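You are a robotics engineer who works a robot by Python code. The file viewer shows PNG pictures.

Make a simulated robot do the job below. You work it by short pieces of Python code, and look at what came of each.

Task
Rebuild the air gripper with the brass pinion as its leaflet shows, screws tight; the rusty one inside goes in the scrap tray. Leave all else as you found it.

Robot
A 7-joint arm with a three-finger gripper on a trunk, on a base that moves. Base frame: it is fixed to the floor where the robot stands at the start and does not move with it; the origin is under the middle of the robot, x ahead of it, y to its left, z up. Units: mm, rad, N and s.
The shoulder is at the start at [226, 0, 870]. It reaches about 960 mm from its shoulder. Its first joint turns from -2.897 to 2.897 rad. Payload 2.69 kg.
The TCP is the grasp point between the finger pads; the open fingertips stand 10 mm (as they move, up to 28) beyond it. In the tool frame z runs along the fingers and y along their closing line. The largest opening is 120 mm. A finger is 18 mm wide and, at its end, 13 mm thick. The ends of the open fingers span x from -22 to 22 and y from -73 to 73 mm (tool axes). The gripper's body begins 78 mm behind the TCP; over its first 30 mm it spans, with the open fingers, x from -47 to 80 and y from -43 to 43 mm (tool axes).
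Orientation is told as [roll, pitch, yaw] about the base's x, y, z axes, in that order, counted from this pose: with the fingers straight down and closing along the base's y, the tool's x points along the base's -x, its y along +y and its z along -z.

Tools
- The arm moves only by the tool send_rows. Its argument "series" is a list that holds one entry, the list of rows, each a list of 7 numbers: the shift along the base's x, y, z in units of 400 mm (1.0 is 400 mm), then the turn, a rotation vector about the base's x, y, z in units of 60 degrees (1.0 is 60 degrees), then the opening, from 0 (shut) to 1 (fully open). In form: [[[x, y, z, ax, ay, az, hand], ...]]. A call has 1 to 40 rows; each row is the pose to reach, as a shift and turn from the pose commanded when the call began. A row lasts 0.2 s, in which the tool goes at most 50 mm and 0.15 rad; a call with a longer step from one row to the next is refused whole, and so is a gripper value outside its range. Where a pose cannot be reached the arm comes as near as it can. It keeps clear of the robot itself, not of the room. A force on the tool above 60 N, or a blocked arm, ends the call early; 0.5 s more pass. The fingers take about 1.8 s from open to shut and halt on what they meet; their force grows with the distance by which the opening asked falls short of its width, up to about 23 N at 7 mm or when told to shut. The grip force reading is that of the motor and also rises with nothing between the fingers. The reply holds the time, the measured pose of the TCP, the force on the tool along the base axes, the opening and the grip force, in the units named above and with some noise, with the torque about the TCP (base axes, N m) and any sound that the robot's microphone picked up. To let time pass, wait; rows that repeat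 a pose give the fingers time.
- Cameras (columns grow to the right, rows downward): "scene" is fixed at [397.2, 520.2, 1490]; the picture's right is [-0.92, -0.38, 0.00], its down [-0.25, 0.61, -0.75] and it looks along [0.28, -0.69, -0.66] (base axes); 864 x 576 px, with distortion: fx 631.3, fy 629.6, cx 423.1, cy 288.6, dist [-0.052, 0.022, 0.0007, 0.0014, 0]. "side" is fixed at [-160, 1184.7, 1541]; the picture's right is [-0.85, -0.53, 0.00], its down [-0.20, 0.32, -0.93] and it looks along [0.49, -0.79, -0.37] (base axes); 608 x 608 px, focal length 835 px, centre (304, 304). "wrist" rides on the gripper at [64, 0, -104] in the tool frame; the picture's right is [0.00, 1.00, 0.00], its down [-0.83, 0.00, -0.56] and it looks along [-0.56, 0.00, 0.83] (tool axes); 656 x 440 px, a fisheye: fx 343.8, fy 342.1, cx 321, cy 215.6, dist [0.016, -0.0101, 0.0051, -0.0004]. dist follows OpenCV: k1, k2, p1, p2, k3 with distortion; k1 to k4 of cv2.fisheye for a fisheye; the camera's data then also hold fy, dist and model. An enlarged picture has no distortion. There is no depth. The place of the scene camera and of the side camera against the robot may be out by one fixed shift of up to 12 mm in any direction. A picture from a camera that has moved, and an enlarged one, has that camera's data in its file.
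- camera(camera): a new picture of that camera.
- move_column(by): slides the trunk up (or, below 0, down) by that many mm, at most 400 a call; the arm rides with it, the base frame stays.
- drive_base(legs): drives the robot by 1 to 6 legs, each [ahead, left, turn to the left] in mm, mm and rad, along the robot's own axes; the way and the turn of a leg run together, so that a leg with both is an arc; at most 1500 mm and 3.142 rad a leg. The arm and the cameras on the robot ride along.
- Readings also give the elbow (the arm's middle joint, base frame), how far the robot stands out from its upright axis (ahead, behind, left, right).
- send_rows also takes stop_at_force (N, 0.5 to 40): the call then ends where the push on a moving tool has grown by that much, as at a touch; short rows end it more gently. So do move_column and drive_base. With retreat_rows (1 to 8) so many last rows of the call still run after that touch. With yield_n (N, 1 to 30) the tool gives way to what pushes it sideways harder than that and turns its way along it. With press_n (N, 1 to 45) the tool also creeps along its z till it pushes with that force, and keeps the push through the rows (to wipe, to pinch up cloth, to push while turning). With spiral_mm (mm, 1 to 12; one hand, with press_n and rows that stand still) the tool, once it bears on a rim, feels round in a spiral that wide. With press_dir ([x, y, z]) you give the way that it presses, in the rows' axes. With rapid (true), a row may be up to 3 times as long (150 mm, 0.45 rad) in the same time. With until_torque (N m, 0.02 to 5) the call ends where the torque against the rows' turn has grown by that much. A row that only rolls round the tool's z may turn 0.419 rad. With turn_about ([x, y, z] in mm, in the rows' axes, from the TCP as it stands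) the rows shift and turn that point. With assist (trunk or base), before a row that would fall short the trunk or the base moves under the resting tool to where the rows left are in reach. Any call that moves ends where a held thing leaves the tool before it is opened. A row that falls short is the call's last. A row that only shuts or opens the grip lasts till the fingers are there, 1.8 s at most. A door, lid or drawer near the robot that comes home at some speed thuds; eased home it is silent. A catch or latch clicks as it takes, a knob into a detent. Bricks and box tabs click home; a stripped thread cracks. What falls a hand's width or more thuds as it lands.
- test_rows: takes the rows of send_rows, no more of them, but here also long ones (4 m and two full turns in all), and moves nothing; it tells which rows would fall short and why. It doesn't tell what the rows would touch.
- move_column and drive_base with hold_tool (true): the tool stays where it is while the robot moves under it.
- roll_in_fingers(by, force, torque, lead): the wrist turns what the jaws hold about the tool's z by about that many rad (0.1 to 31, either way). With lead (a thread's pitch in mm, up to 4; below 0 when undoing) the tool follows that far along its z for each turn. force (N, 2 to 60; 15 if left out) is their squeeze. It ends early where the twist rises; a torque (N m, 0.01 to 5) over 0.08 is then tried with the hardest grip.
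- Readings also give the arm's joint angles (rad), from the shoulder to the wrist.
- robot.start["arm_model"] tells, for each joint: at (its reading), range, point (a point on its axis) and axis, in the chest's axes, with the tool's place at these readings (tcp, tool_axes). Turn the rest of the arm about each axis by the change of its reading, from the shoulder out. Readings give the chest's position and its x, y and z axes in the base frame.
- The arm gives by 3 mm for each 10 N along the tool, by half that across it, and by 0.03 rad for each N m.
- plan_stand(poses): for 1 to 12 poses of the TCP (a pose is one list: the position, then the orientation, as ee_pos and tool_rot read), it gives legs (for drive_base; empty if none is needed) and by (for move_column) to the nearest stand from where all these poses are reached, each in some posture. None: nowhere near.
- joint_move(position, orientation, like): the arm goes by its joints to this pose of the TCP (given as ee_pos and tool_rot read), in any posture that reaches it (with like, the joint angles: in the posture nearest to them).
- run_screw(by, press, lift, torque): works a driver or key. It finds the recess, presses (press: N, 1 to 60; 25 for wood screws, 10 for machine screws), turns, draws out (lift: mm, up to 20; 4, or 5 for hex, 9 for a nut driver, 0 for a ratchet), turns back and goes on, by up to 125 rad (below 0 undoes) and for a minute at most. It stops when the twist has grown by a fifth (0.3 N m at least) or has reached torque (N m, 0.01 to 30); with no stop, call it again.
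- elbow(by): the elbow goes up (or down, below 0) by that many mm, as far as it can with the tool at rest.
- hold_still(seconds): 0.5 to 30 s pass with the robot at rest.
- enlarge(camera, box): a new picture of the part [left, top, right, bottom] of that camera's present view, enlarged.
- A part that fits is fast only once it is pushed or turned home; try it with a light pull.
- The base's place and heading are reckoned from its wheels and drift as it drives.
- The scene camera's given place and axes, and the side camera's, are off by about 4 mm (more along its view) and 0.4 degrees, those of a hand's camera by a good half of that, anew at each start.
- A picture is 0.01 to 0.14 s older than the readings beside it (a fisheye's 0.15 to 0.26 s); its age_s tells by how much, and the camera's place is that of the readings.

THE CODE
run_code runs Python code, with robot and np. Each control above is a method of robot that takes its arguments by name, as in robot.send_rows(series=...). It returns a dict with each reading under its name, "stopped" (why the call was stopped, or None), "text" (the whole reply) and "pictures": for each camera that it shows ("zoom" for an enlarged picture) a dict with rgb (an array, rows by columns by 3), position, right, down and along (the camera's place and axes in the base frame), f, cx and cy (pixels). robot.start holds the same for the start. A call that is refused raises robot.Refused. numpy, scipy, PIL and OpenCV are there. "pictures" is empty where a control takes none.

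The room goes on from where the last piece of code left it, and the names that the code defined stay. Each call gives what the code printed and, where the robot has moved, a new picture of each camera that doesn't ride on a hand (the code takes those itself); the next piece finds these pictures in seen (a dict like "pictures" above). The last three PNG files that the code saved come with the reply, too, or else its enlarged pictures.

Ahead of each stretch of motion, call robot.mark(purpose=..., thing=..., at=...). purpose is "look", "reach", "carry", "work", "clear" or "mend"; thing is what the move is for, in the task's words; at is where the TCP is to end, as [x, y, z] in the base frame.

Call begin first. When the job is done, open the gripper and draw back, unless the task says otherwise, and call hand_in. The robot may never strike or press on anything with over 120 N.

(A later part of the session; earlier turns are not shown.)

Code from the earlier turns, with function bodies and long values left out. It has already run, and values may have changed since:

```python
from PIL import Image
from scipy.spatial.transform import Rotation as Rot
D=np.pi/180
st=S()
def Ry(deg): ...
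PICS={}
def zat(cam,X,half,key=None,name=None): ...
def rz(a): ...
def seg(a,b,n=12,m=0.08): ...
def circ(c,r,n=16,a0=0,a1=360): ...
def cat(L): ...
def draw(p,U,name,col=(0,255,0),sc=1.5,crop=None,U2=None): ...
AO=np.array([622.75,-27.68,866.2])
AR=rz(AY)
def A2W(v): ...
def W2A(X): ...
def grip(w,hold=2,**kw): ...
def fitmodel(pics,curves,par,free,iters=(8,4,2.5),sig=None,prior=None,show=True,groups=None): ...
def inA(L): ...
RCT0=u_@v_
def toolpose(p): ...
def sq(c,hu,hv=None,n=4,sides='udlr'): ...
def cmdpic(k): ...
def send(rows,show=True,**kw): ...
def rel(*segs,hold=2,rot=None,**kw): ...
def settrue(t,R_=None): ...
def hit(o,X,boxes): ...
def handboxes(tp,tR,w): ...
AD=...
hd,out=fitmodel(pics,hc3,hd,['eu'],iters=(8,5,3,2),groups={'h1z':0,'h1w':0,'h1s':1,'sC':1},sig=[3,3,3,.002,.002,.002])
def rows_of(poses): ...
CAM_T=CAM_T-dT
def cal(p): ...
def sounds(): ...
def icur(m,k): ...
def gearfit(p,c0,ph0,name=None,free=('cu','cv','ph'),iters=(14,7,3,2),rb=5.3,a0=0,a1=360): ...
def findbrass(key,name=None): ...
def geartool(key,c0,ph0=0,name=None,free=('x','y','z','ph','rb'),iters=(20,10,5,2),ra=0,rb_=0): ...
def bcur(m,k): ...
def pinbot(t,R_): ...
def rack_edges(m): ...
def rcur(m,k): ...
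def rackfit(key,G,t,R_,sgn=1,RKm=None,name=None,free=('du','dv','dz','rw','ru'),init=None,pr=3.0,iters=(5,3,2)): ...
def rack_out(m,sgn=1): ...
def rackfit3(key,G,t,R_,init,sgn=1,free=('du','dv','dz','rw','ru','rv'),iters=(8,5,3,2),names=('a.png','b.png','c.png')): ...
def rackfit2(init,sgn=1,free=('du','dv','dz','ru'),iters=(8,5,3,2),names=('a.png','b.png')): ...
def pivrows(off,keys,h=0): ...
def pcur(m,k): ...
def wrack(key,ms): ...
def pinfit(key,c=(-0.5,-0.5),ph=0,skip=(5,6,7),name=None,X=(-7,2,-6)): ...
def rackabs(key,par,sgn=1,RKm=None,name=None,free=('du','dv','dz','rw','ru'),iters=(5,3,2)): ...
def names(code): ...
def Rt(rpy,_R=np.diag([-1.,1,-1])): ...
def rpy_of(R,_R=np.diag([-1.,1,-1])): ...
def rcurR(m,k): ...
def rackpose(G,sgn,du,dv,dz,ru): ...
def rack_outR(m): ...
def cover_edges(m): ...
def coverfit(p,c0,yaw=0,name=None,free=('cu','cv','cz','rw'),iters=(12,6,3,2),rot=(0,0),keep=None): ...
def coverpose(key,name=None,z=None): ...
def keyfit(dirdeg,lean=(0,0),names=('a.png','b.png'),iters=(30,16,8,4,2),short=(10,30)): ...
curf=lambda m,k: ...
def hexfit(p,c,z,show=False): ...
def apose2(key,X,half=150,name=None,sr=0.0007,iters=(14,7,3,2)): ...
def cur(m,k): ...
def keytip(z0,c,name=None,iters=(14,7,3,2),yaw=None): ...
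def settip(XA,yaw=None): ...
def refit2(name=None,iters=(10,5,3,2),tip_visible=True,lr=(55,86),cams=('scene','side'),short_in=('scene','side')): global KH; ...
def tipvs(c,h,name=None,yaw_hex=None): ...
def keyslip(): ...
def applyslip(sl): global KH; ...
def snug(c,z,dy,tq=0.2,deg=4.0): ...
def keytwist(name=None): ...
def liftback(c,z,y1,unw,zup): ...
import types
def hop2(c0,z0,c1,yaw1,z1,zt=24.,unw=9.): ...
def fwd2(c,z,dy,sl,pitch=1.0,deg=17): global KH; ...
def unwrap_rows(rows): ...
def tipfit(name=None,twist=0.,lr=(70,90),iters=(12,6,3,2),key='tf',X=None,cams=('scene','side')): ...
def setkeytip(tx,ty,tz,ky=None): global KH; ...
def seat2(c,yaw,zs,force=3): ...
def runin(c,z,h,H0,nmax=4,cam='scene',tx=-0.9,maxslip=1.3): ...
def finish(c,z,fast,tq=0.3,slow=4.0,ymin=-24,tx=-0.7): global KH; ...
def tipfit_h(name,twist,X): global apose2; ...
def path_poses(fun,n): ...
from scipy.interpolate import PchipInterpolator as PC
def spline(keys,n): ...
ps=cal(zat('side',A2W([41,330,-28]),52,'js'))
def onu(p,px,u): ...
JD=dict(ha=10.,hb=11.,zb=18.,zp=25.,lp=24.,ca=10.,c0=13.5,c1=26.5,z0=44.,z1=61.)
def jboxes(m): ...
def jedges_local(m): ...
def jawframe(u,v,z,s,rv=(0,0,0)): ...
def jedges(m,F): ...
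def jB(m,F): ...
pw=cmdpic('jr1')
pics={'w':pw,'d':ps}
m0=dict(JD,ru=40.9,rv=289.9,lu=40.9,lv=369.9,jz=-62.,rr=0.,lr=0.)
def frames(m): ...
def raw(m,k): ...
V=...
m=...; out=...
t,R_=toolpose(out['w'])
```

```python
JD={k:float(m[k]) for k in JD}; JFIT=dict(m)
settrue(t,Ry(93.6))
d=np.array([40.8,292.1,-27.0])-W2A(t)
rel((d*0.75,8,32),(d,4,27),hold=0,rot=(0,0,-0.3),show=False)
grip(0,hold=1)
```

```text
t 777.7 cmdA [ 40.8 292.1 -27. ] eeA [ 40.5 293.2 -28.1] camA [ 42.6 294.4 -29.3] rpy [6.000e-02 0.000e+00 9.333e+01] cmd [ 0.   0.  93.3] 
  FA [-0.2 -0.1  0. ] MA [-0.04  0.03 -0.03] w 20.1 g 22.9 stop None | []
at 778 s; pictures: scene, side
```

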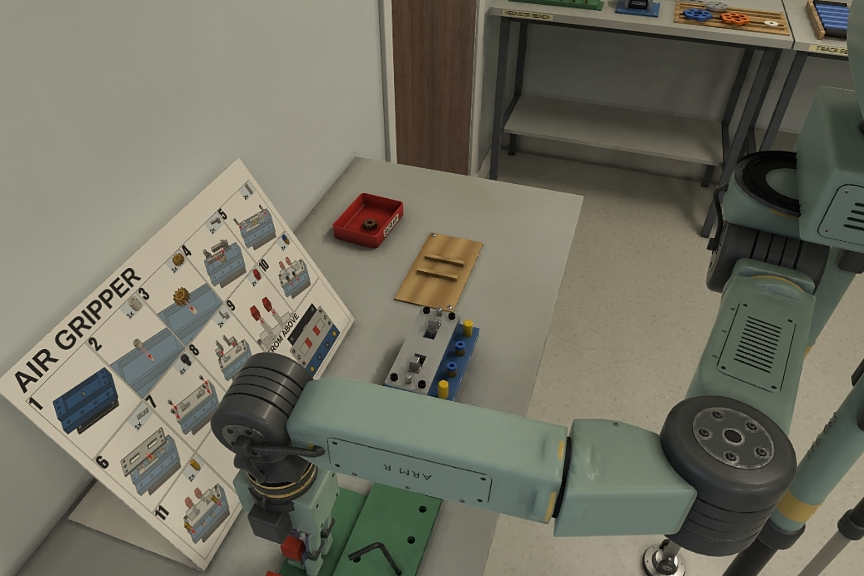

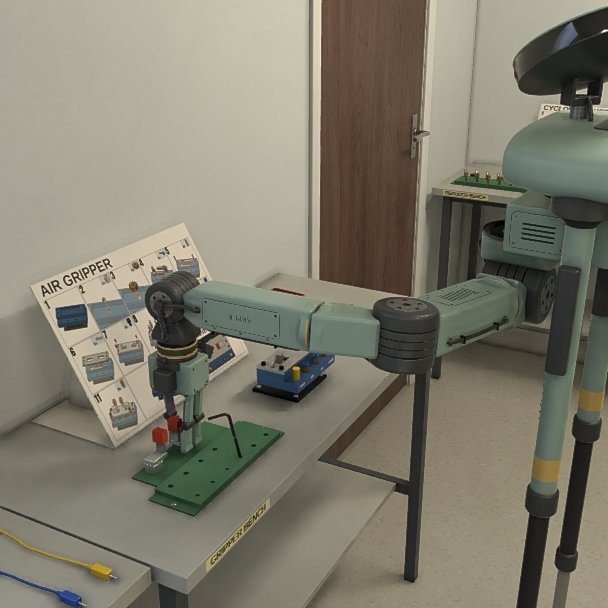

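```python
pA=W2A(st.cp); Rj=Ry(93.6)
P=[(A2W(pA+[0,0,dz]),st.cR,0) for dz in (2,5,10,17)]
S=[0,0.12,0.3,0.55,0.78,0.9,1]; K=[pA+[0,0,17],pA+[0,-6,38],(34,235,50),(14,100,65),(1,-18,65),(0,-36,60),(0,-37.8,54)]
P_=PC(S,K); n=15
P+=[(A2W(P_(s_)),Ry(93.3+0.3*s_),0) for s_ in np.arange(1,n+1)/n]
rows=rows_of(P+[P[-1]]*3); X=np.array([W2A(p_[0]) for p_ in P]); print(np.linalg.norm(np.diff(X,axis=0),axis=1).round(0)); print(X.round(0).tolist())
print(robot.test_rows(series=[rows])['text'])
robot.mark(purpose='carry',thing='right jaw',at=[float(x) for x in A2W([0,-37.8,35])])
send(rows); print(sounds())
zat('side',A2W([0,-40,20]),40,name='b.png'); zat('scene',A2W([0,-40,20]),32,name='c.png'); zat('wrist',A2W([0,-50,10]),60,name='a.png')
```

```text
[ 3.  5.  7. 11. 14. 22. 28. 27. 35. 40. 39. 38. 41. 34. 20. 12.  5.  4.]
[[41.0, 292.0, -25.0], [41.0, 292.0, -22.0], [41.0, 292.0, -17.0], [41.0, 292.0, -10.0], [41.0, 290.0, 1.0], [41.0, 285.0, 14.0], [39.0, 270.0, 30.0], [36.0, 247.0, 45.0], [32.0, 221.0, 53.0], [27.0, 187.0, 59.0], [21.0, 148.0, 63.0], [15.0, 109.0, 65.0], [11.0, 71.0, 65.0], [6.0, 31.0, 65.0], [2.0, -3.0, 65.0], [1.0, -22.0, 65.0], [0.0, -34.0, 62.0], [0.0, -37.0, 58.0], [0.0, -38.0, 54.0]]
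every row is in reach
t 782.2 cmdA [  0.  -37.8  54. ] eeA [ -0.2 -35.8  53.8] camA [  0.4 -36.6  51.8] rpy [1.700e-01 6.000e-02 9.391e+01] cmd [ 0.   0.  93.6] 
  FA [ 0.3  0.2 -0.4] MA [ 0.01 -0.02  0.01] w 20.1 g 22.9 stop None | []
[]
Traceback (most recent call last):
  File "code226", line 10, in <module>
    zat('side',A2W([0,-40,20]),40,name='b.png'); zat('scene',A2W([0,-40,20]),32,name='c.png'); zat('wrist',A2W([0,-50,10]),60,name='a.png')
                                                 ~~~^^^^^^^^^^^^^^^^^^^^^^^^^^^^^^^^^^^^^^^^^
  File "code12", line 40, in zat
    base=robot.camera(camera=cam)['pictures'][cam]; u=proj(base,X); H,W=base['rgb'].shape[:2]
                                                      ~~~~^^^^^^^^
  File "code6", line 22, in proj
    u=cv2.projectPoints(c,np.zeros(3),np.zeros(3),K(p),np.array(p['dist'],float))[0].reshape(-1,2)
                                                  ~^^^
TypeError: 'list' object is not callable
at 782 s; pictures: scene, side, b.png
```

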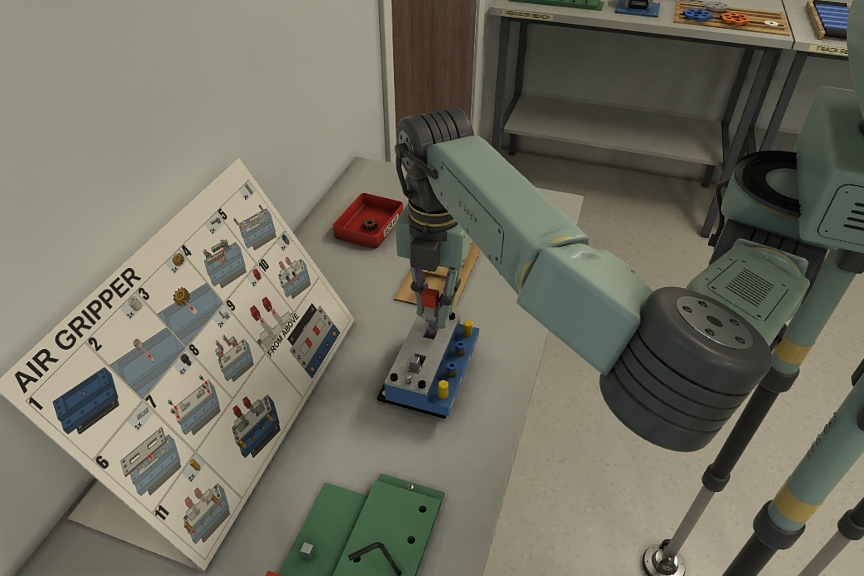

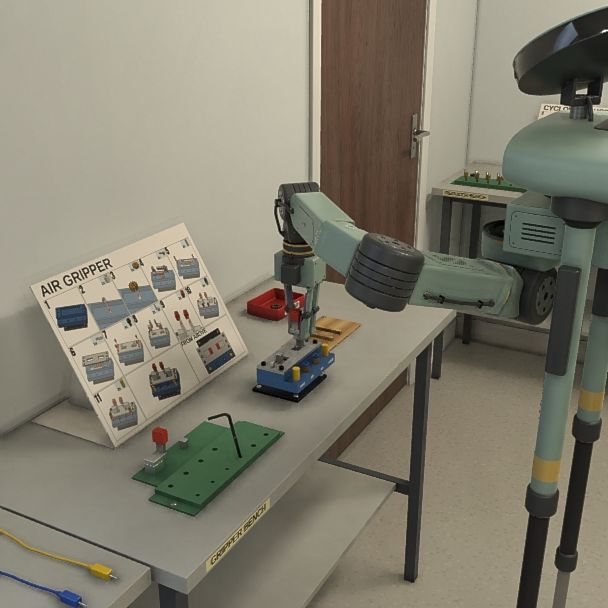

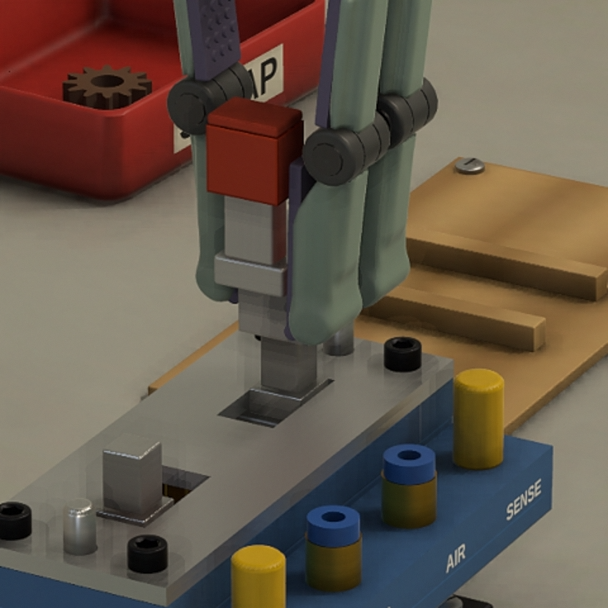

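```python
def K(p): return np.array([[p['f'],0,p['cx']],[0,p.get('fy',p['f']),p['cy']],[0,0,1.]])
import dis
def gl(code):
    s={i.argval for i in dis.get_instructions(code) if i.opname=='LOAD_GLOBAL'}
    for c_ in code.co_consts:
        if isinstance(c_,types.CodeType): s|=gl(c_)
    return s
G_=globals(); use={}
for k_,f_ in list(G_.items()):
    if isinstance(f_,types.FunctionType) and f_.__globals__ is G_:
        for n_ in gl(f_.__code__):
            if n_ in G_ and not callable(G_[n_]) and not isinstance(G_[n_],types.ModuleType): use.setdefault(n_,[]).append(k_)
print({k:v[:4] for k,v in use.items()})
zat('scene',A2W([0,-40,20]),32,name='c.png'); zat('wrist',A2W([0,-50,10]),60,name='a.png')
```

```text
{'robot': ['zoom', 'go', 'wpic', 'zat'], 'q0': ['fk'], 'am': ['fk'], 'AX': ['fk'], 'PT': ['fk'], 'RNG': ['ik'], 'D': ['Rh', 'upd', 'Ry', 'circ'], 'st': ['upd', 'mkrows', 'go', 'wpic'], 'LOG': ['upd'], 'PICS': ['wpic', 'wzoom', 'zat', 'res'], 'CAM_T': ['campose', 'start', 'toolpose', 'cmdpic'], 'GR': ['res'], 'keys': ['res'], 'OBS': ['res'], 'AO': ['A2W', 'W2A', 'inA', 'cur'], 'AR': ['A2W', 'W2A', 'rep', 'inA'], 'DD': ['fx'], 'CAM_N': ['tcp_est'], 'RCT0': ['toolpose', 'tooluv', 'refit', 'refit2'], 'OUT': ['holderpose', 'pose_from', 'hpose', 'apose'], 'hd': ['holderpose', 'raw', 'hpose', 'keyhole'], 'AD': ['make_acur', 'apose', 'cover_edges', 'apose2'], 'HOLE': ['keyhole', 'keyfit'], 'KT': ['keyhole'], 'KL': ['fitkey_hole', 'hexend', 'fit_inhand', 'keyT'], 'pics': ['kc', 'curf'], 'R_': ['ty'], 'sd': ['ty'], 'T_': ['ty'], 'KT2': ['tipto', 'keyring'], 'STATE': ['apose', 'apose2', '_ap'], 'KS': ['hexend'], 'KH': ['keyT', 'refit', 'keytip', 'refit2'], 'KSGN': ['keyT', 'refit', 'keytip', 'refit2'], 'SID': ['cal'], 'SCN': ['cal'], 'RK': ['rackfit', 'rackfit3', 'rackabs']}
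at 782 s; pictures: c.png, a.png
```

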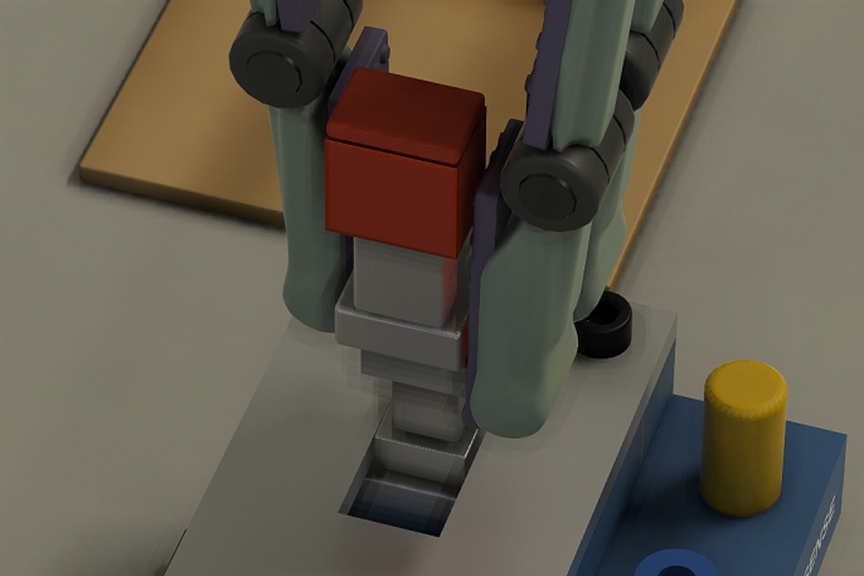

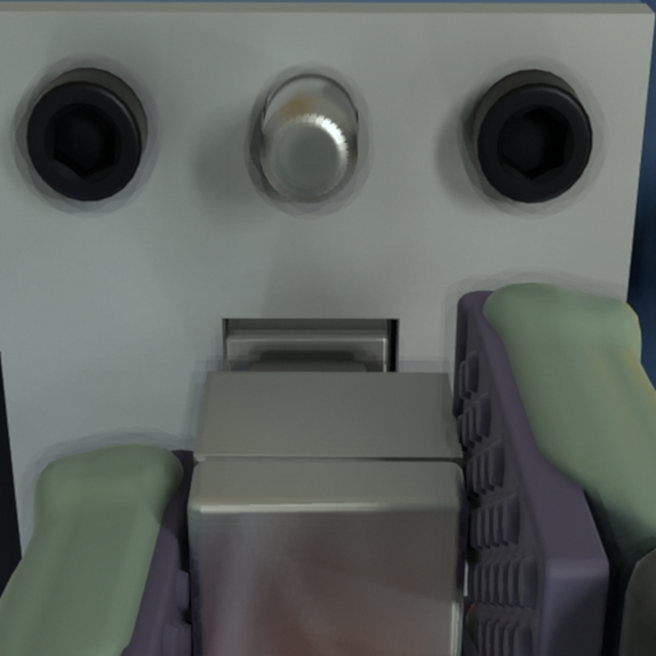

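```python
def jawfit(s,guess,names=('a.png','b.png','c.png'),iters=(14,8,4,2),post=True,others=()):
    t,R_=apose2('jw',(0,-s*40-15,0),110)
    pk=dict(zat('wrist',A2W(np.array(guess)+[0,0,15]),55)); pk.pop('w',None); pk['position']=t+R_@CAM_T; pk['right'],pk['down'],pk['along']=(R_@RCT0).T
    cen=A2W(np.array(guess)+[0,s*8,18])
    pcs={'w':pk,'s':cal(zat('scene',cen,36)),'d':cal(zat('side',cen,46))}
    mm0=dict(u=guess[0],v=guess[1],z=guess[2],ru=0.,rv=0.,rw=0.,pu=0.,pv=-s*40.3)
    def rawj(m,k):
        L=[jedges(JD,jawframe(m['u'],m['v'],m['z'],s,(m['ru'],m['rv'],m['rw'])))]
        if post:
            ph=5.42; Lp=[seg([m['pu']+a_*ph,m['pv']+b_*ph,1],[m['pu']+a_*ph,m['pv']+b_*ph,15],7) for a_ in(-1,1) for b_ in(-1,1)]+sq([m['pu'],m['pv'],0.5],ph,n=5)
            if k!='w': L.append(inA(Lp))
            else: L.append(inA(sq([m['pu'],m['pv'],0.5],7.45,n=5,sides='d')))
        return cat(L)
    B_=jB(JD,jawframe(*guess,s))+handboxes(t,R_,st.w)+[(AR,AO,[-5.3,-s*40.3-5.3,0],[5.3,-s*40.3+5.3,16.4])]+sum([jB(JD,F) for F in others],[])
    VV={k:~hit(p['position'],rawj(mm0,k)[0],B_) for k,p in pcs.items()}
    m,out=fitmodel(pcs,lambda m,k:tuple(a_[VV[k]] for a_ in rawj(m,k)),mm0,list(mm0) if post else list(mm0)[:6],iters=iters,groups={k:-1 for k in pcs},prior={'pu':(0,.4),'pv':(-s*40.3,.4)} if post else None)
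    for k,n_ in zip('wsd',names):
        if n_: q=dict(out[k]); q['rgb']=255*(np.asarray(q['rgb'])/255.)**0.6; draw(q,q['U'],n_,sc=1.2)
    return m,t,R_
mj,t,R_=jawfit(1,(-1.7,-40.3,19.6))
```

```text
jw n 73 / 90 med px 0.24 corr [-1.8477e+00  1.6032e+00 -4.4820e-01  8.9000e-03  1.0000e-04  4.1000e-03]
TRUE [ -1.41 -36.87  53.07] [ 0.16  0.5  93.63]
w n 18 / 24 med px 0.21 corr 
s n 28 / 39 med px 0.18 corr 
d n 45 / 50 med px 0.37 corr 
{'u': -1.524, 'v': -39.609, 'z': 19.184, 'ru': -0.188, 'rv': -0.0, 'rw': -0.102, 'pu': -0.131, 'pv': -39.614}
at 782 s; pictures: a.png, b.png, c.png
```

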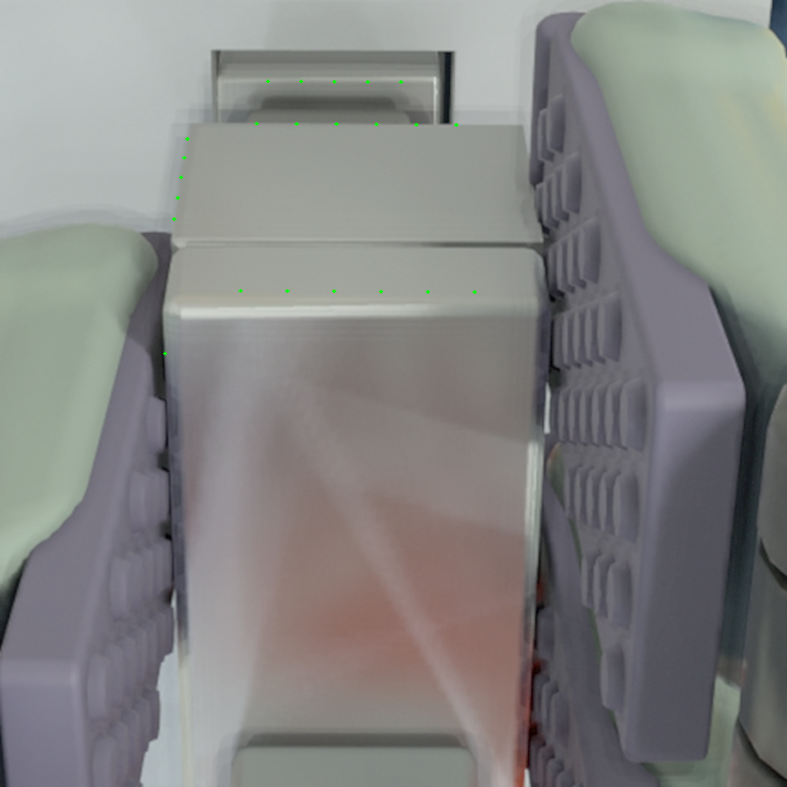

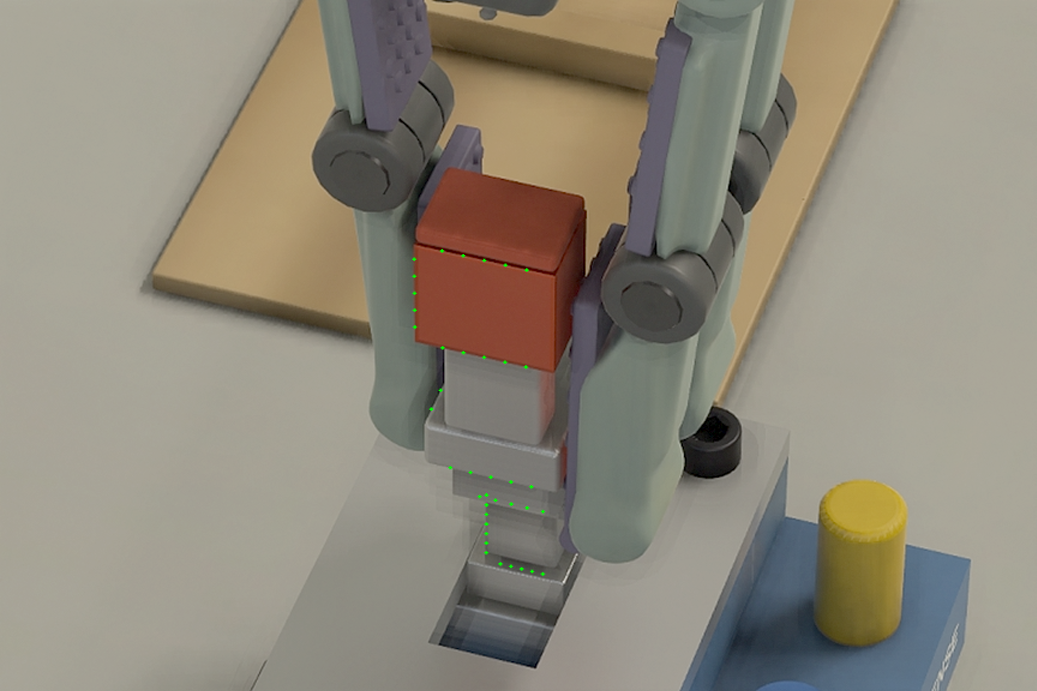

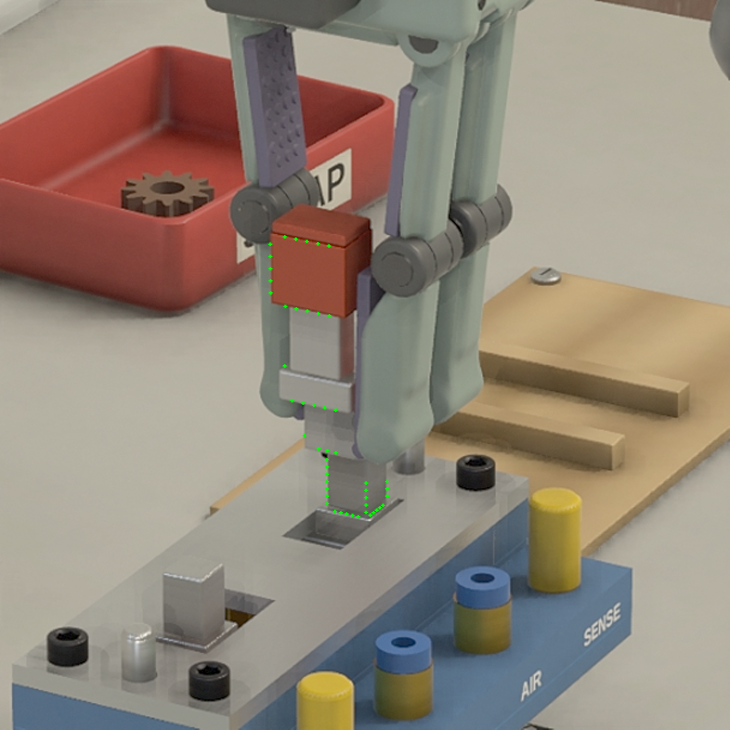

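```python
def handboxes2(tp,tR,w):
    B=[];h=w/2
    for (x0,x1,sg) in((-9.5,9.5,-1),(-22.5,22.5,1)):
        def add(y0,y1,z0,z1,e=0): B.append((tR,tp,[x0-e,min(sg*y0,sg*y1),z0],[x1+e,max(sg*y0,sg*y1),z1]))
        add(h+0.7,h+15,-18,29); add(h+4,h+24,-32,-9,2)
        for f in np.linspace(0,1,6):
            yc=(h+14)*(1-f)+33*f; zc=-26-f*48; add(yc-11,yc+11,zc-6,zc+6)
    B.append((tR,tp,[-50,-46,-300],[40,46,-72]))
    return B
def jawfit(s,guess,names=('a.png','b.png','c.png'),iters=(12,7,4,2),others=(),wc=None,half=75):
    t,R_=st.cp,st.cR
    pk=dict(zat('wrist',A2W(np.array(guess)+([0,-8,10] if wc is None else wc)),half)); pk.pop('w',None); pk['position']=t+st.R@CAM_T+AR@np.array([guess[0]-W2A(t)[0],0,0]); pk['right'],pk['down'],pk['along']=(st.R@RCT0).T
    cen=A2W(np.array(guess)+[0,s*8,12])
    pcs={'w':pk,'s':cal(zat('scene',cen,40)),'d':cal(zat('side',cen,50))}
    mm0=dict(u=guess[0],v=guess[1],z=guess[2],ru=0.,rv=0.,rw=0.,pu=0.,pv=-s*40.3)
    def rawj(m,k):
        L=[jedges(JD,jawframe(m['u'],m['v'],m['z'],s,(m['ru'],m['rv'],m['rw'])))]; ph=5.42
        Lp=[seg([m['pu']+a_*ph,m['pv']+b_*ph,1],[m['pu']+a_*ph,m['pv']+b_*ph,15],7) for a_,b_ in ((1,1),(-1,-1))] if k!='w' else []
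        Lp+=sq([m['pu'],m['pv'],0.3],7.45,n=8,sides='dlr' if k=='w' else 'ur')
        for sv in(-1,1):
            Lp+=sq([0,sv*(48.6+16.15)/2,0],8.1,(48.6-16.15)/2,n=6)
            if k=='w': Lp+=[circ([su*19,sv*66,5.4],4.95,16) for su in(-1,1)]
        Lp+=[seg([su*29,-75,0],[su*29,75,0],24,.02) for su in(-1,1)]+[seg([-29,-75,0],[29,-75,0],10)]
        L.append(inA(Lp)); return cat(L)
    t_=pk['position']-st.R@CAM_T
    B_=jB(JD,jawframe(*guess,s))+handboxes2(t_,R_,st.w)+[(AR,AO,[-5.3,sv*40.3-5.3,0],[5.3,sv*40.3+5.3,16.4]) for sv in(-1,1)]+[(AR,AO,[-7.3,sv*40.3-7.3,-5],[7.3,sv*40.3+7.3,0.1]) for sv in(-1,1)]+[(AR,AO,[su*19-4,sv*66-4,0],[su*19+4,sv*66+4,5.2]) for su in(-1,1) for sv in(-1,1)]+[(AR,AO,[-3,sv*66-3,0],[3,sv*66+3,11.6]) for sv in(-1,1)]+sum([jB(JD,F) for F in others],[])
    VV={k:~hit(p['position'],rawj(mm0,k)[0],B_) for k,p in pcs.items()}
    m,out=fitmodel(pcs,lambda m,k:tuple(a_[VV[k]] for a_ in rawj(m,k)),mm0,list(mm0),iters=iters,groups={'w':0,'s':1,'d':2},sig=[1.5,1.5,1.5,.001,.001,.001],prior={'pu':(0,.4),'pv':(-s*40.3,.4)})
    for k,n_ in zip('wsd',names):
        if n_: q=dict(out[k]); q['rgb']=255*(np.asarray(q['rgb'])/255.)**0.6; draw(q,q['U'],n_,sc=1.3)
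    t,R_=toolpose(out['w']); print('hand',W2A(t).round(2),(rpy_of(R_)/D).round(2),'post-jaw',round(m['pu']-m['u'],2),round(m['pv']-m['v'],2))
    return m,t,R_
mj,t,R_=jawfit(1,(-1.8,-40.0,19.3))
```

```text
w n 81 / 106 med px 0.75 corr [ 0.384  -1.0863 -1.1434 -0.0093 -0.0022  0.006 ]
s n 86 / 139 med px 0.33 corr [ 1.683e-01  1.397e-01 -6.165e-01  1.000e-04  1.300e-03  1.600e-03]
d n 138 / 151 med px 0.16 corr [ 1.1607e+00 -7.7770e-01 -3.4750e-01 -2.0000e-04 -1.0000e-04  3.0000e-04]
{'u': -1.477, 'v': -39.85, 'z': 19.131, 'ru': -0.406, 'rv': 0.146, 'rw': 0.235, 'pu': 0.225, 'pv': -40.025}
hand [ -1.27 -37.94  53.45] [ 0.26 -0.48 93.56] post-jaw 1.7 -0.17
at 782 s; pictures: a.png, b.png, c.png
```

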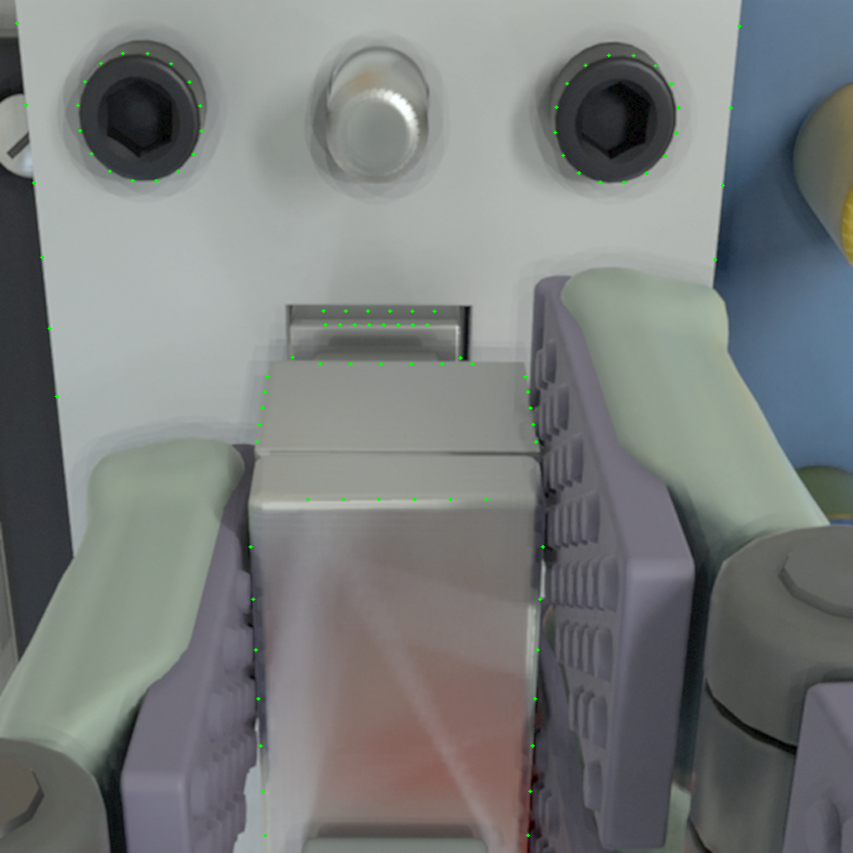

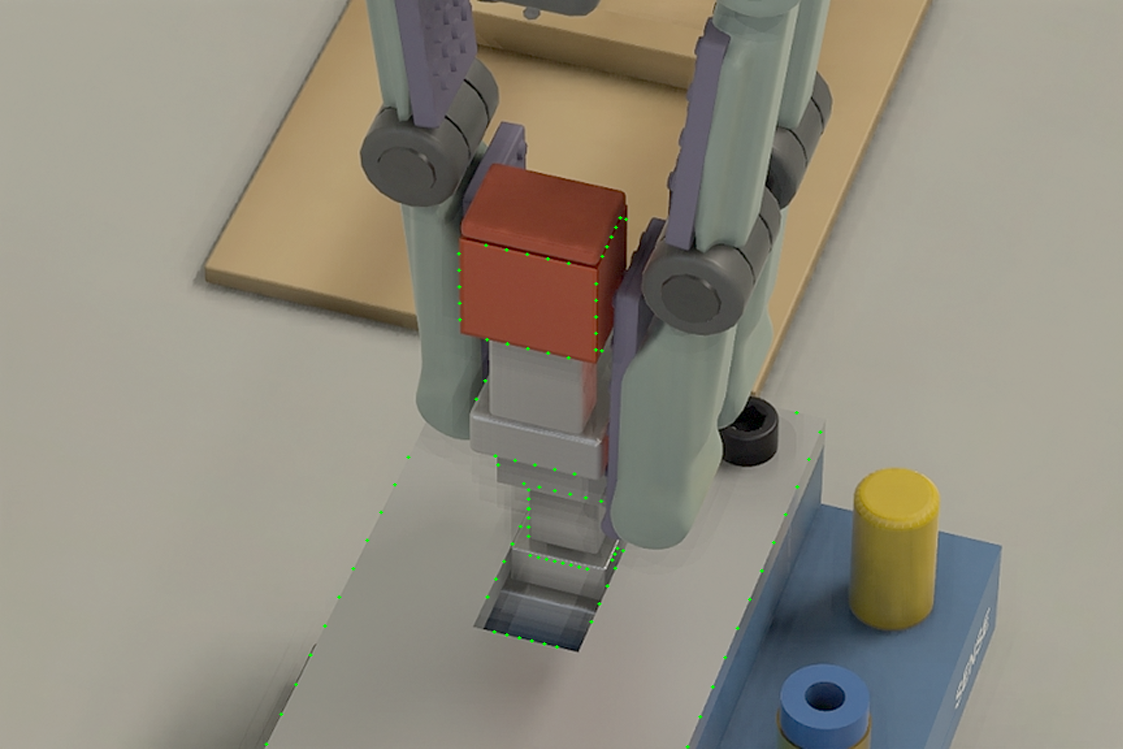

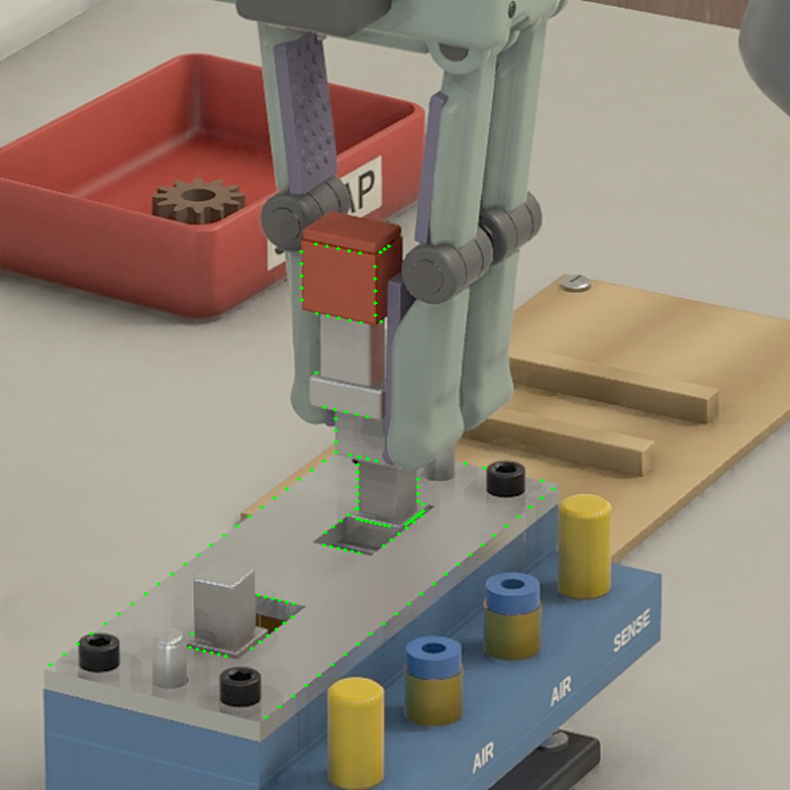

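```python
settrue(A2W([-1.35,-37.6,53.4]),Ry(93.6)); cpA=W2A(st.cp)
robot.mark(purpose='work',thing='right jaw',at=[float(x) for x in A2W([0.4,-37.7,35])])
r=rel(((1.75,-0.1,-0.8),1.0),((1.75,-0.1,-4.5),0.9),((1.75,-0.1,-16),2.5),((1.75,-0.1,-21.5),0.9),hold=1,stop_at_force=7); print(sounds())
zat('side',A2W([0,-40,20]),40,name='b.png'); zat('scene',A2W([0,-40,20]),32,name='c.png'); zat('wrist',A2W([0,-50,10]),60,name='a.png')
```

```text
t 786.7 cmdA [  2.2 -37.   35. ] eeA [  1.4 -37.4  36.4] camA [  3.  -36.6  33.6] rpy [1.700e-01 6.000e-02 9.391e+01] cmd [1.700e-01 6.000e-02 9.391e+01] 
  FA [0. 0. 1.] MA [-0.01 -0.01  0.  ] w 20.1 g 22.5 stop stopped in row 20: the force on the tool changed by as much as was asked; the commanded pose now lies on the row's line, as far along as the tool got | ["stopped in row 20: the force on the tool changed by as much as was asked; the commanded pose now lies on the row's line, as far along as the tool got"]
["stopped in row 20: the force on the tool changed by as much as was asked; the commanded pose now lies on the row's line, as far along as the tool got"]
at 787 s; pictures: scene, side, b.png, c.png, a.png
```

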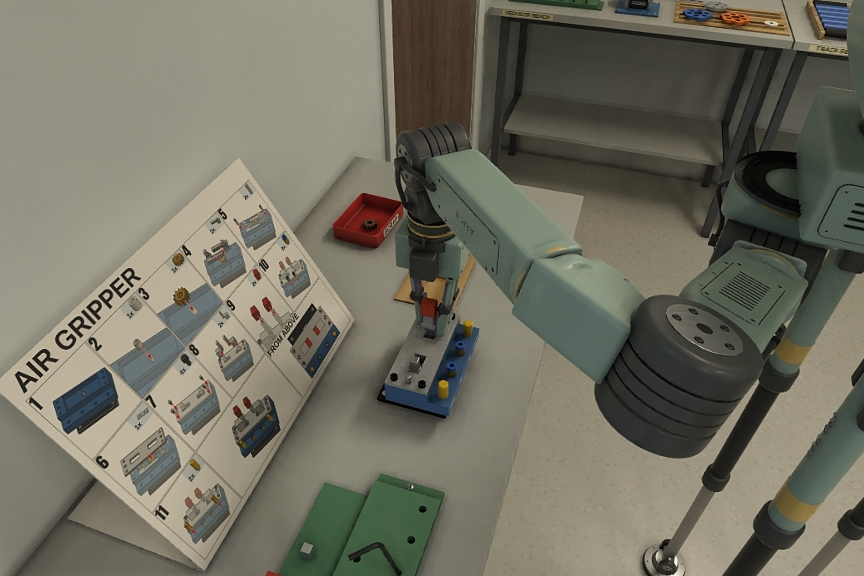

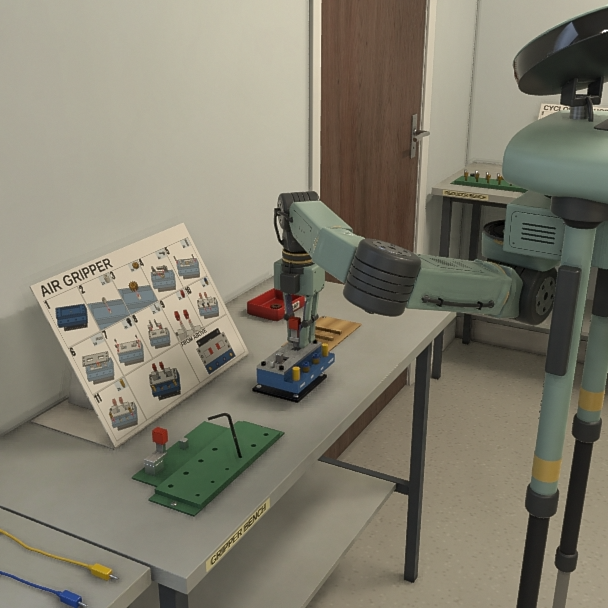

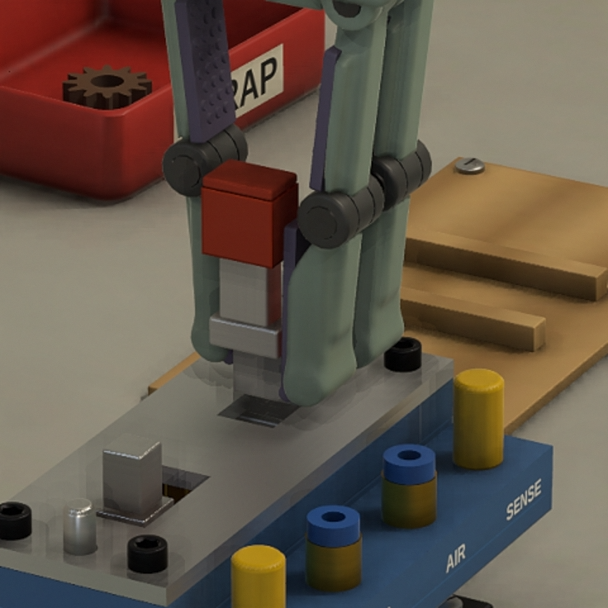

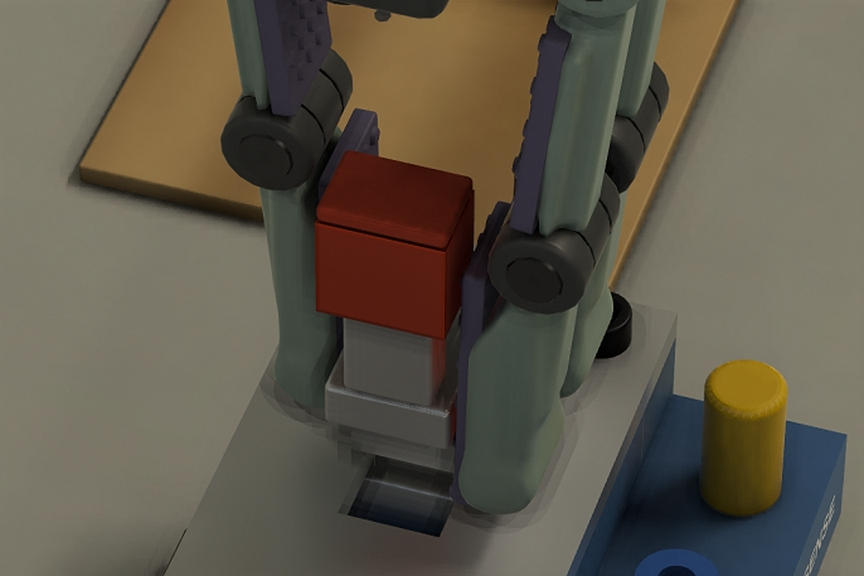

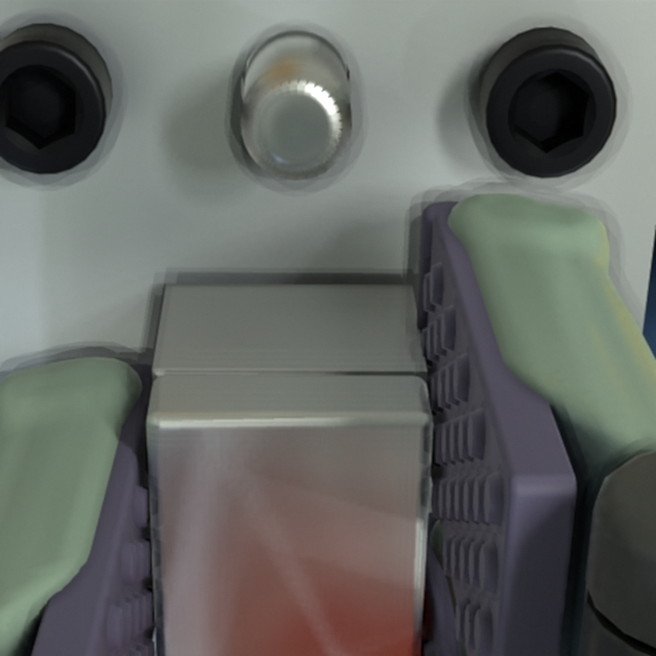

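```python
def jawsfit(pcs,which,hand=None,names=(),z0=0.6,iters=(8,4,2)):
    mm0={}
    for s in which: mm0.update({f'u{s}':0.,f'v{s}':-s*40.3,f'z{s}':z0,f'a{s}':0.,f'b{s}':0.,f'c{s}':0.})
    FF=lambda m:[jawframe(m[f'u{s}'],m[f'v{s}'],m[f'z{s}'],s,(m[f'a{s}'],m[f'b{s}'],m[f'c{s}'])) for s in which]
    def rawj(m,k):
        Lp=[seg([su*29,-75,0],[su*29,75,0],24,.02) for su in(-1,1)]+[seg([-29,sv*75,0],[29,sv*75,0],10) for sv in(-1,1)]+[circ([-45,sv*20,AD['hf']],AD['fr'],12,0,360) for sv in(-1,1)]
        return cat([jedges(JD,F) for F in FF(m)]+[inA(Lp)])
    B_=sum([jB(JD,F) for F in FF(mm0)],[])+(handboxes2(*hand) if hand else [])+[(AR,AO,[su*19-5,sv*66-5,0],[su*19+5,sv*66+5,5.8]) for su in(-1,1) for sv in(-1,1)]+[(AR,AO,[-3,sv*66-3,0],[3,sv*66+3,11.6]) for sv in(-1,1)]
    VV={k:~hit(p['position'],rawj(mm0,k)[0],B_) for k,p in pcs.items()}
    m,out=fitmodel(pcs,lambda m,k:tuple(a_[VV[k]] for a_ in rawj(m,k)),mm0,list(mm0),iters=iters,groups={k:i for i,k in enumerate(pcs)},sig=[1.5,1.5,1.5,.001,.001,.001],prior={**{f'u{s}':(0,.3) for s in which},**{f'{q}{s}':(0,.4) for s in which for q in 'abc'}})
    for k,n_ in zip(pcs,names):
        if n_: q=dict(out[k]); q['rgb']=255*(np.asarray(q['rgb'])/255.)**0.6; draw(q,q['U'],n_,sc=1.3)
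    return m
m_orig=jawsfit({'s':cal(PICS['sA']),'d':cal(PICS['dA'])},(1,-1),names=('a.png','b.png'))
m_now=jawsfit({'s':cal(zat('scene',A2W([0,-20,15]),60)),'d':cal(zat('side',A2W([0,-10,15]),70))},(1,),hand=(A2W([0.3,-37.8,35]),Ry(93.6),20),names=('c.png',))
```

```text
s n 222 / 238 med px 0.17 corr [-1.154e-01 -8.660e-02 -1.885e-01 -1.000e-04  4.000e-04  4.000e-04]
d n 228 / 232 med px 0.19 corr [ 6.1970e-01 -1.3356e+00 -4.1120e-01 -2.0000e-04 -1.0000e-04 -1.0000e-04]
{'u1': -0.102, 'v1': -39.834, 'z1': 1.582, 'a1': -0.896, 'b1': 0.259, 'c1': 0.132, 'u-1': 0.006, 'v-1': 40.158, 'z-1': 1.759, 'a-1': 1.217, 'b-1': 0.18, 'c-1': -0.091}
s n 103 / 118 med px 0.15 corr [ 1.819e-01  2.419e-01  4.275e-01 -2.000e-04  1.000e-04  7.000e-04]
d n 107 / 110 med px 0.12 corr [-1.586e-01  6.368e-01  3.085e-01  0.000e+00 -2.000e-04  0.000e+00]
{'u1': 0.213, 'v1': -39.596, 'z1': 1.576, 'a1': 0.408, 'b1': 0.195, 'c1': 0.048}
at 787 s; pictures: a.png, b.png, c.png
```

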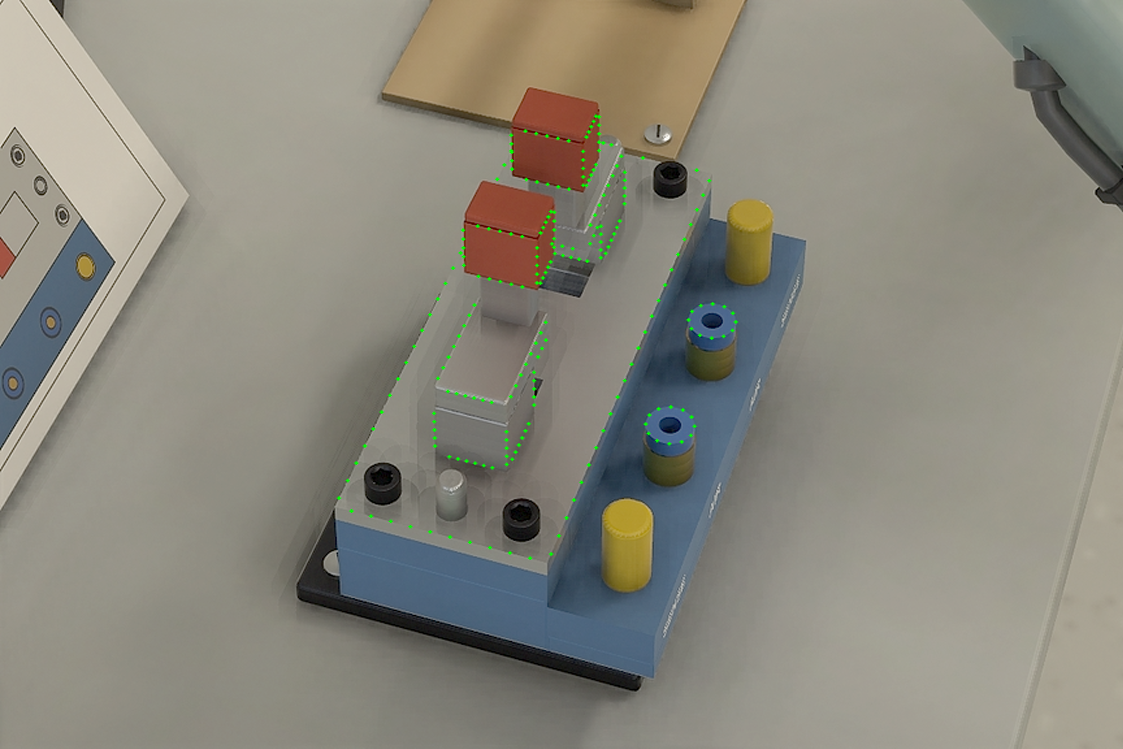

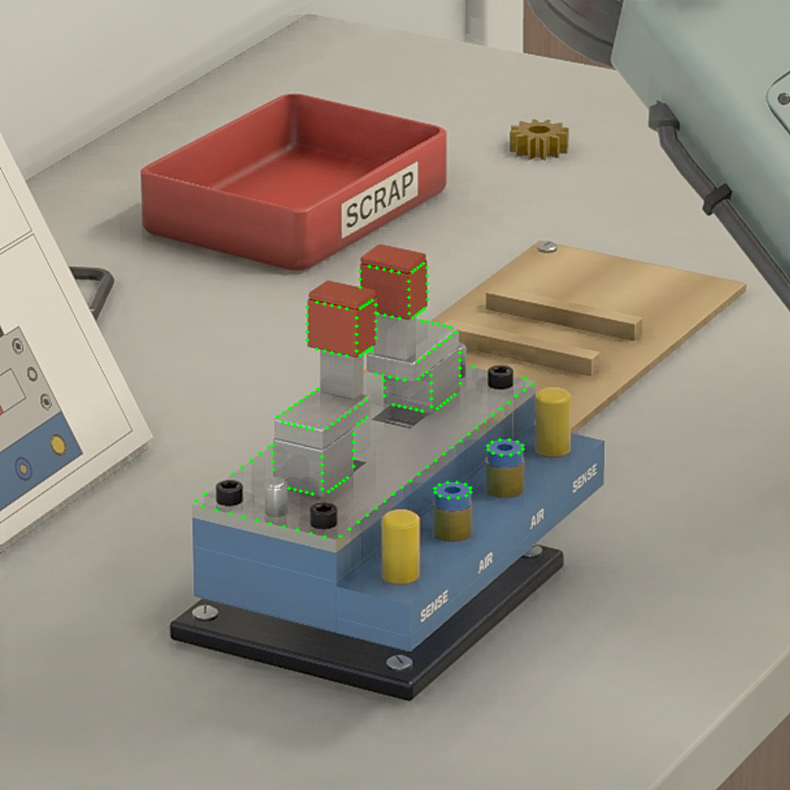

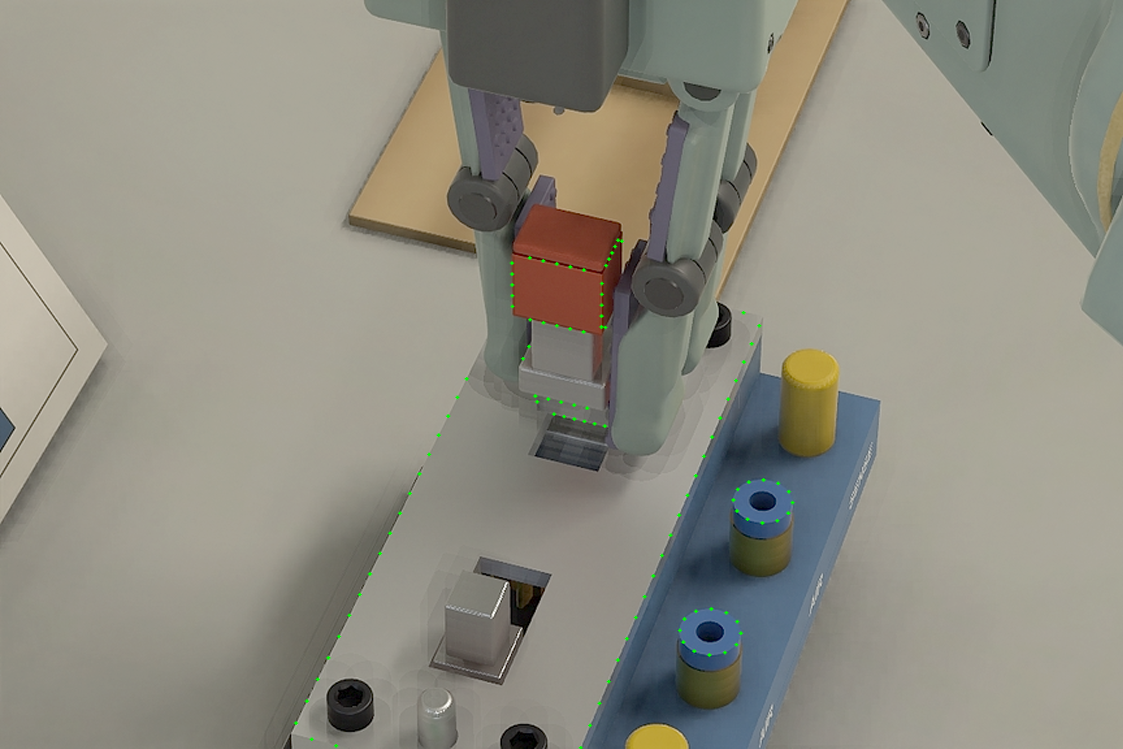

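```python
settrue(A2W([0.3,-37.5,35.6]),Ry(93.6)); pA=W2A(st.cp)
P=[(st.cp,st.cR,36),(A2W(pA+[0,0.5,5]),st.cR,38)]
S_=[0,0.1,0.22,0.4,0.6,0.76,0.88,1]; KP_=[pA+[0,0.5,5],pA+[0,6,30],(1,10,82),(14,120,84),(38,260,66),(40.8,352,46),(40.8,366.5,24),(40.8,367.5,2)]
P_=PC(S_,KP_); n=17
P+=[(A2W(P_(s_)),Ry(93.6),38) for s_ in np.arange(1,n+1)/n]
rows=rows_of(P+[P[-1]]*3); X=np.array([W2A(p_[0]) for p_ in P]); print(np.linalg.norm(np.diff(X,axis=0),axis=1).round(0)); print(X.round(0).tolist())
print(robot.test_rows(series=[rows])['text'])
robot.mark(purpose='clear',thing='right jaw',at=[float(x) for x in st.cp])
send(rows[:1],show=False)
robot.mark(purpose='reach',thing='left jaw',at=[float(x) for x in A2W([40.8,367.5,-27])])
send(rows[1:]); print(sounds())
def holderjaw(s,vpost,names=('a.png','b.png')):
    zat('wrist',A2W([20,vpost-25,-50]),140,'jh'); pw=cmdpic('jh'); pw['position']=st.cp+pw['tR']@CAM_T
    pcs={'w':pw,'d':cal(zat('side',A2W([30,vpost-15,-30]),60))}; mm0=dict(u=40.8,v=vpost,z=-61.4,r=0.)
    FF=lambda m:jawframe(m['u'],m['v'],m['z'],s,(0,0,m['r']))
    def rawj(m,k): return cat([jedges(JD,FF(m)),inA([circ([hd['u1'],hd['v0']+40*i,-54],hd['rs'] if i>=0 else hd['rl'],12) for i in (-2,-1,1,2,3)]+[circ([hd['u2'],hd['v0']+40*i,-54],hd['rl'],12) for i in range(4)])])
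    VV={k:~hit(p['position'],rawj(mm0,k)[0],jB(JD,FF(mm0))+handboxes2(st.cp,st.cR,st.w)) for k,p in pcs.items()}
    m,out=fitmodel(pcs,lambda m,k:tuple(a_[VV[k]] for a_ in rawj(m,k)),mm0,list(mm0),iters=(10,6,3,2),groups={'w':0,'d':1},sig=[1.5,1.5,1.5,.0012,.0012,.0012],prior={'z':(-61.4,.2),'u':(40.8,.3),'v':(vpost,.3)})
    t,R_=toolpose(out['w']); print('hand',W2A(t).round(2),(rpy_of(R_)/D).round(2))
    for k,n_ in zip('wd',names): draw(out[k],out[k]['U'],n_,sc=1.3)
    return m,t,R_
mh,t,R_=holderjaw(-1,370.0)
```

```text
[ 5. 16. 13. 22. 26. 33. 39. 40. 42. 44. 42. 40. 39. 24. 14. 12. 11. 11.]
[[0.0, -37.0, 36.0], [0.0, -37.0, 41.0], [0.0, -35.0, 57.0], [0.0, -29.0, 69.0], [1.0, -9.0, 79.0], [1.0, 17.0, 82.0], [4.0, 50.0, 83.0], [10.0, 89.0, 84.0], [15.0, 128.0, 84.0], [23.0, 169.0, 81.0], [32.0, 212.0, 74.0], [38.0, 252.0, 67.0], [39.0, 292.0, 61.0], [40.0, 331.0, 54.0], [41.0, 353.0, 45.0], [41.0, 362.0, 35.0], [41.0, 367.0, 24.0], [41.0, 367.0, 13.0], [41.0, 368.0, 2.0]]
every row is in reach
t 791.5 cmdA [ 40.8 367.5   2. ] eeA [ 42.7 367.6   2.7] camA [ 41.9 368.2   1.7] rpy [ 1.100e-01 -6.000e-02  9.379e+01] cmd [ 0.   0.  93.6] 
  FA [-0.1 -0.  -0.3] MA [-0.03  0.01  0.  ] w 37.4 g 0.0 stop None | []
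[]
w n 86 / 134 med px 0.17 corr [ 9.297e-01 -5.251e-01  4.360e-02 -0.000e+00 -1.000e-04  1.600e-03]
d n 116 / 150 med px 0.12 corr [ 9.626e-01 -1.019e+00 -1.477e-01 -2.000e-04 -0.000e+00 -3.000e-04]
{'u': 40.754, 'v': 370.126, 'z': -61.288, 'r': -0.18}
hand [ 41.87 366.74   1.94] [6.000e-02 4.000e-02 9.373e+01]
at 792 s; pictures: scene, side, a.png, b.png
```

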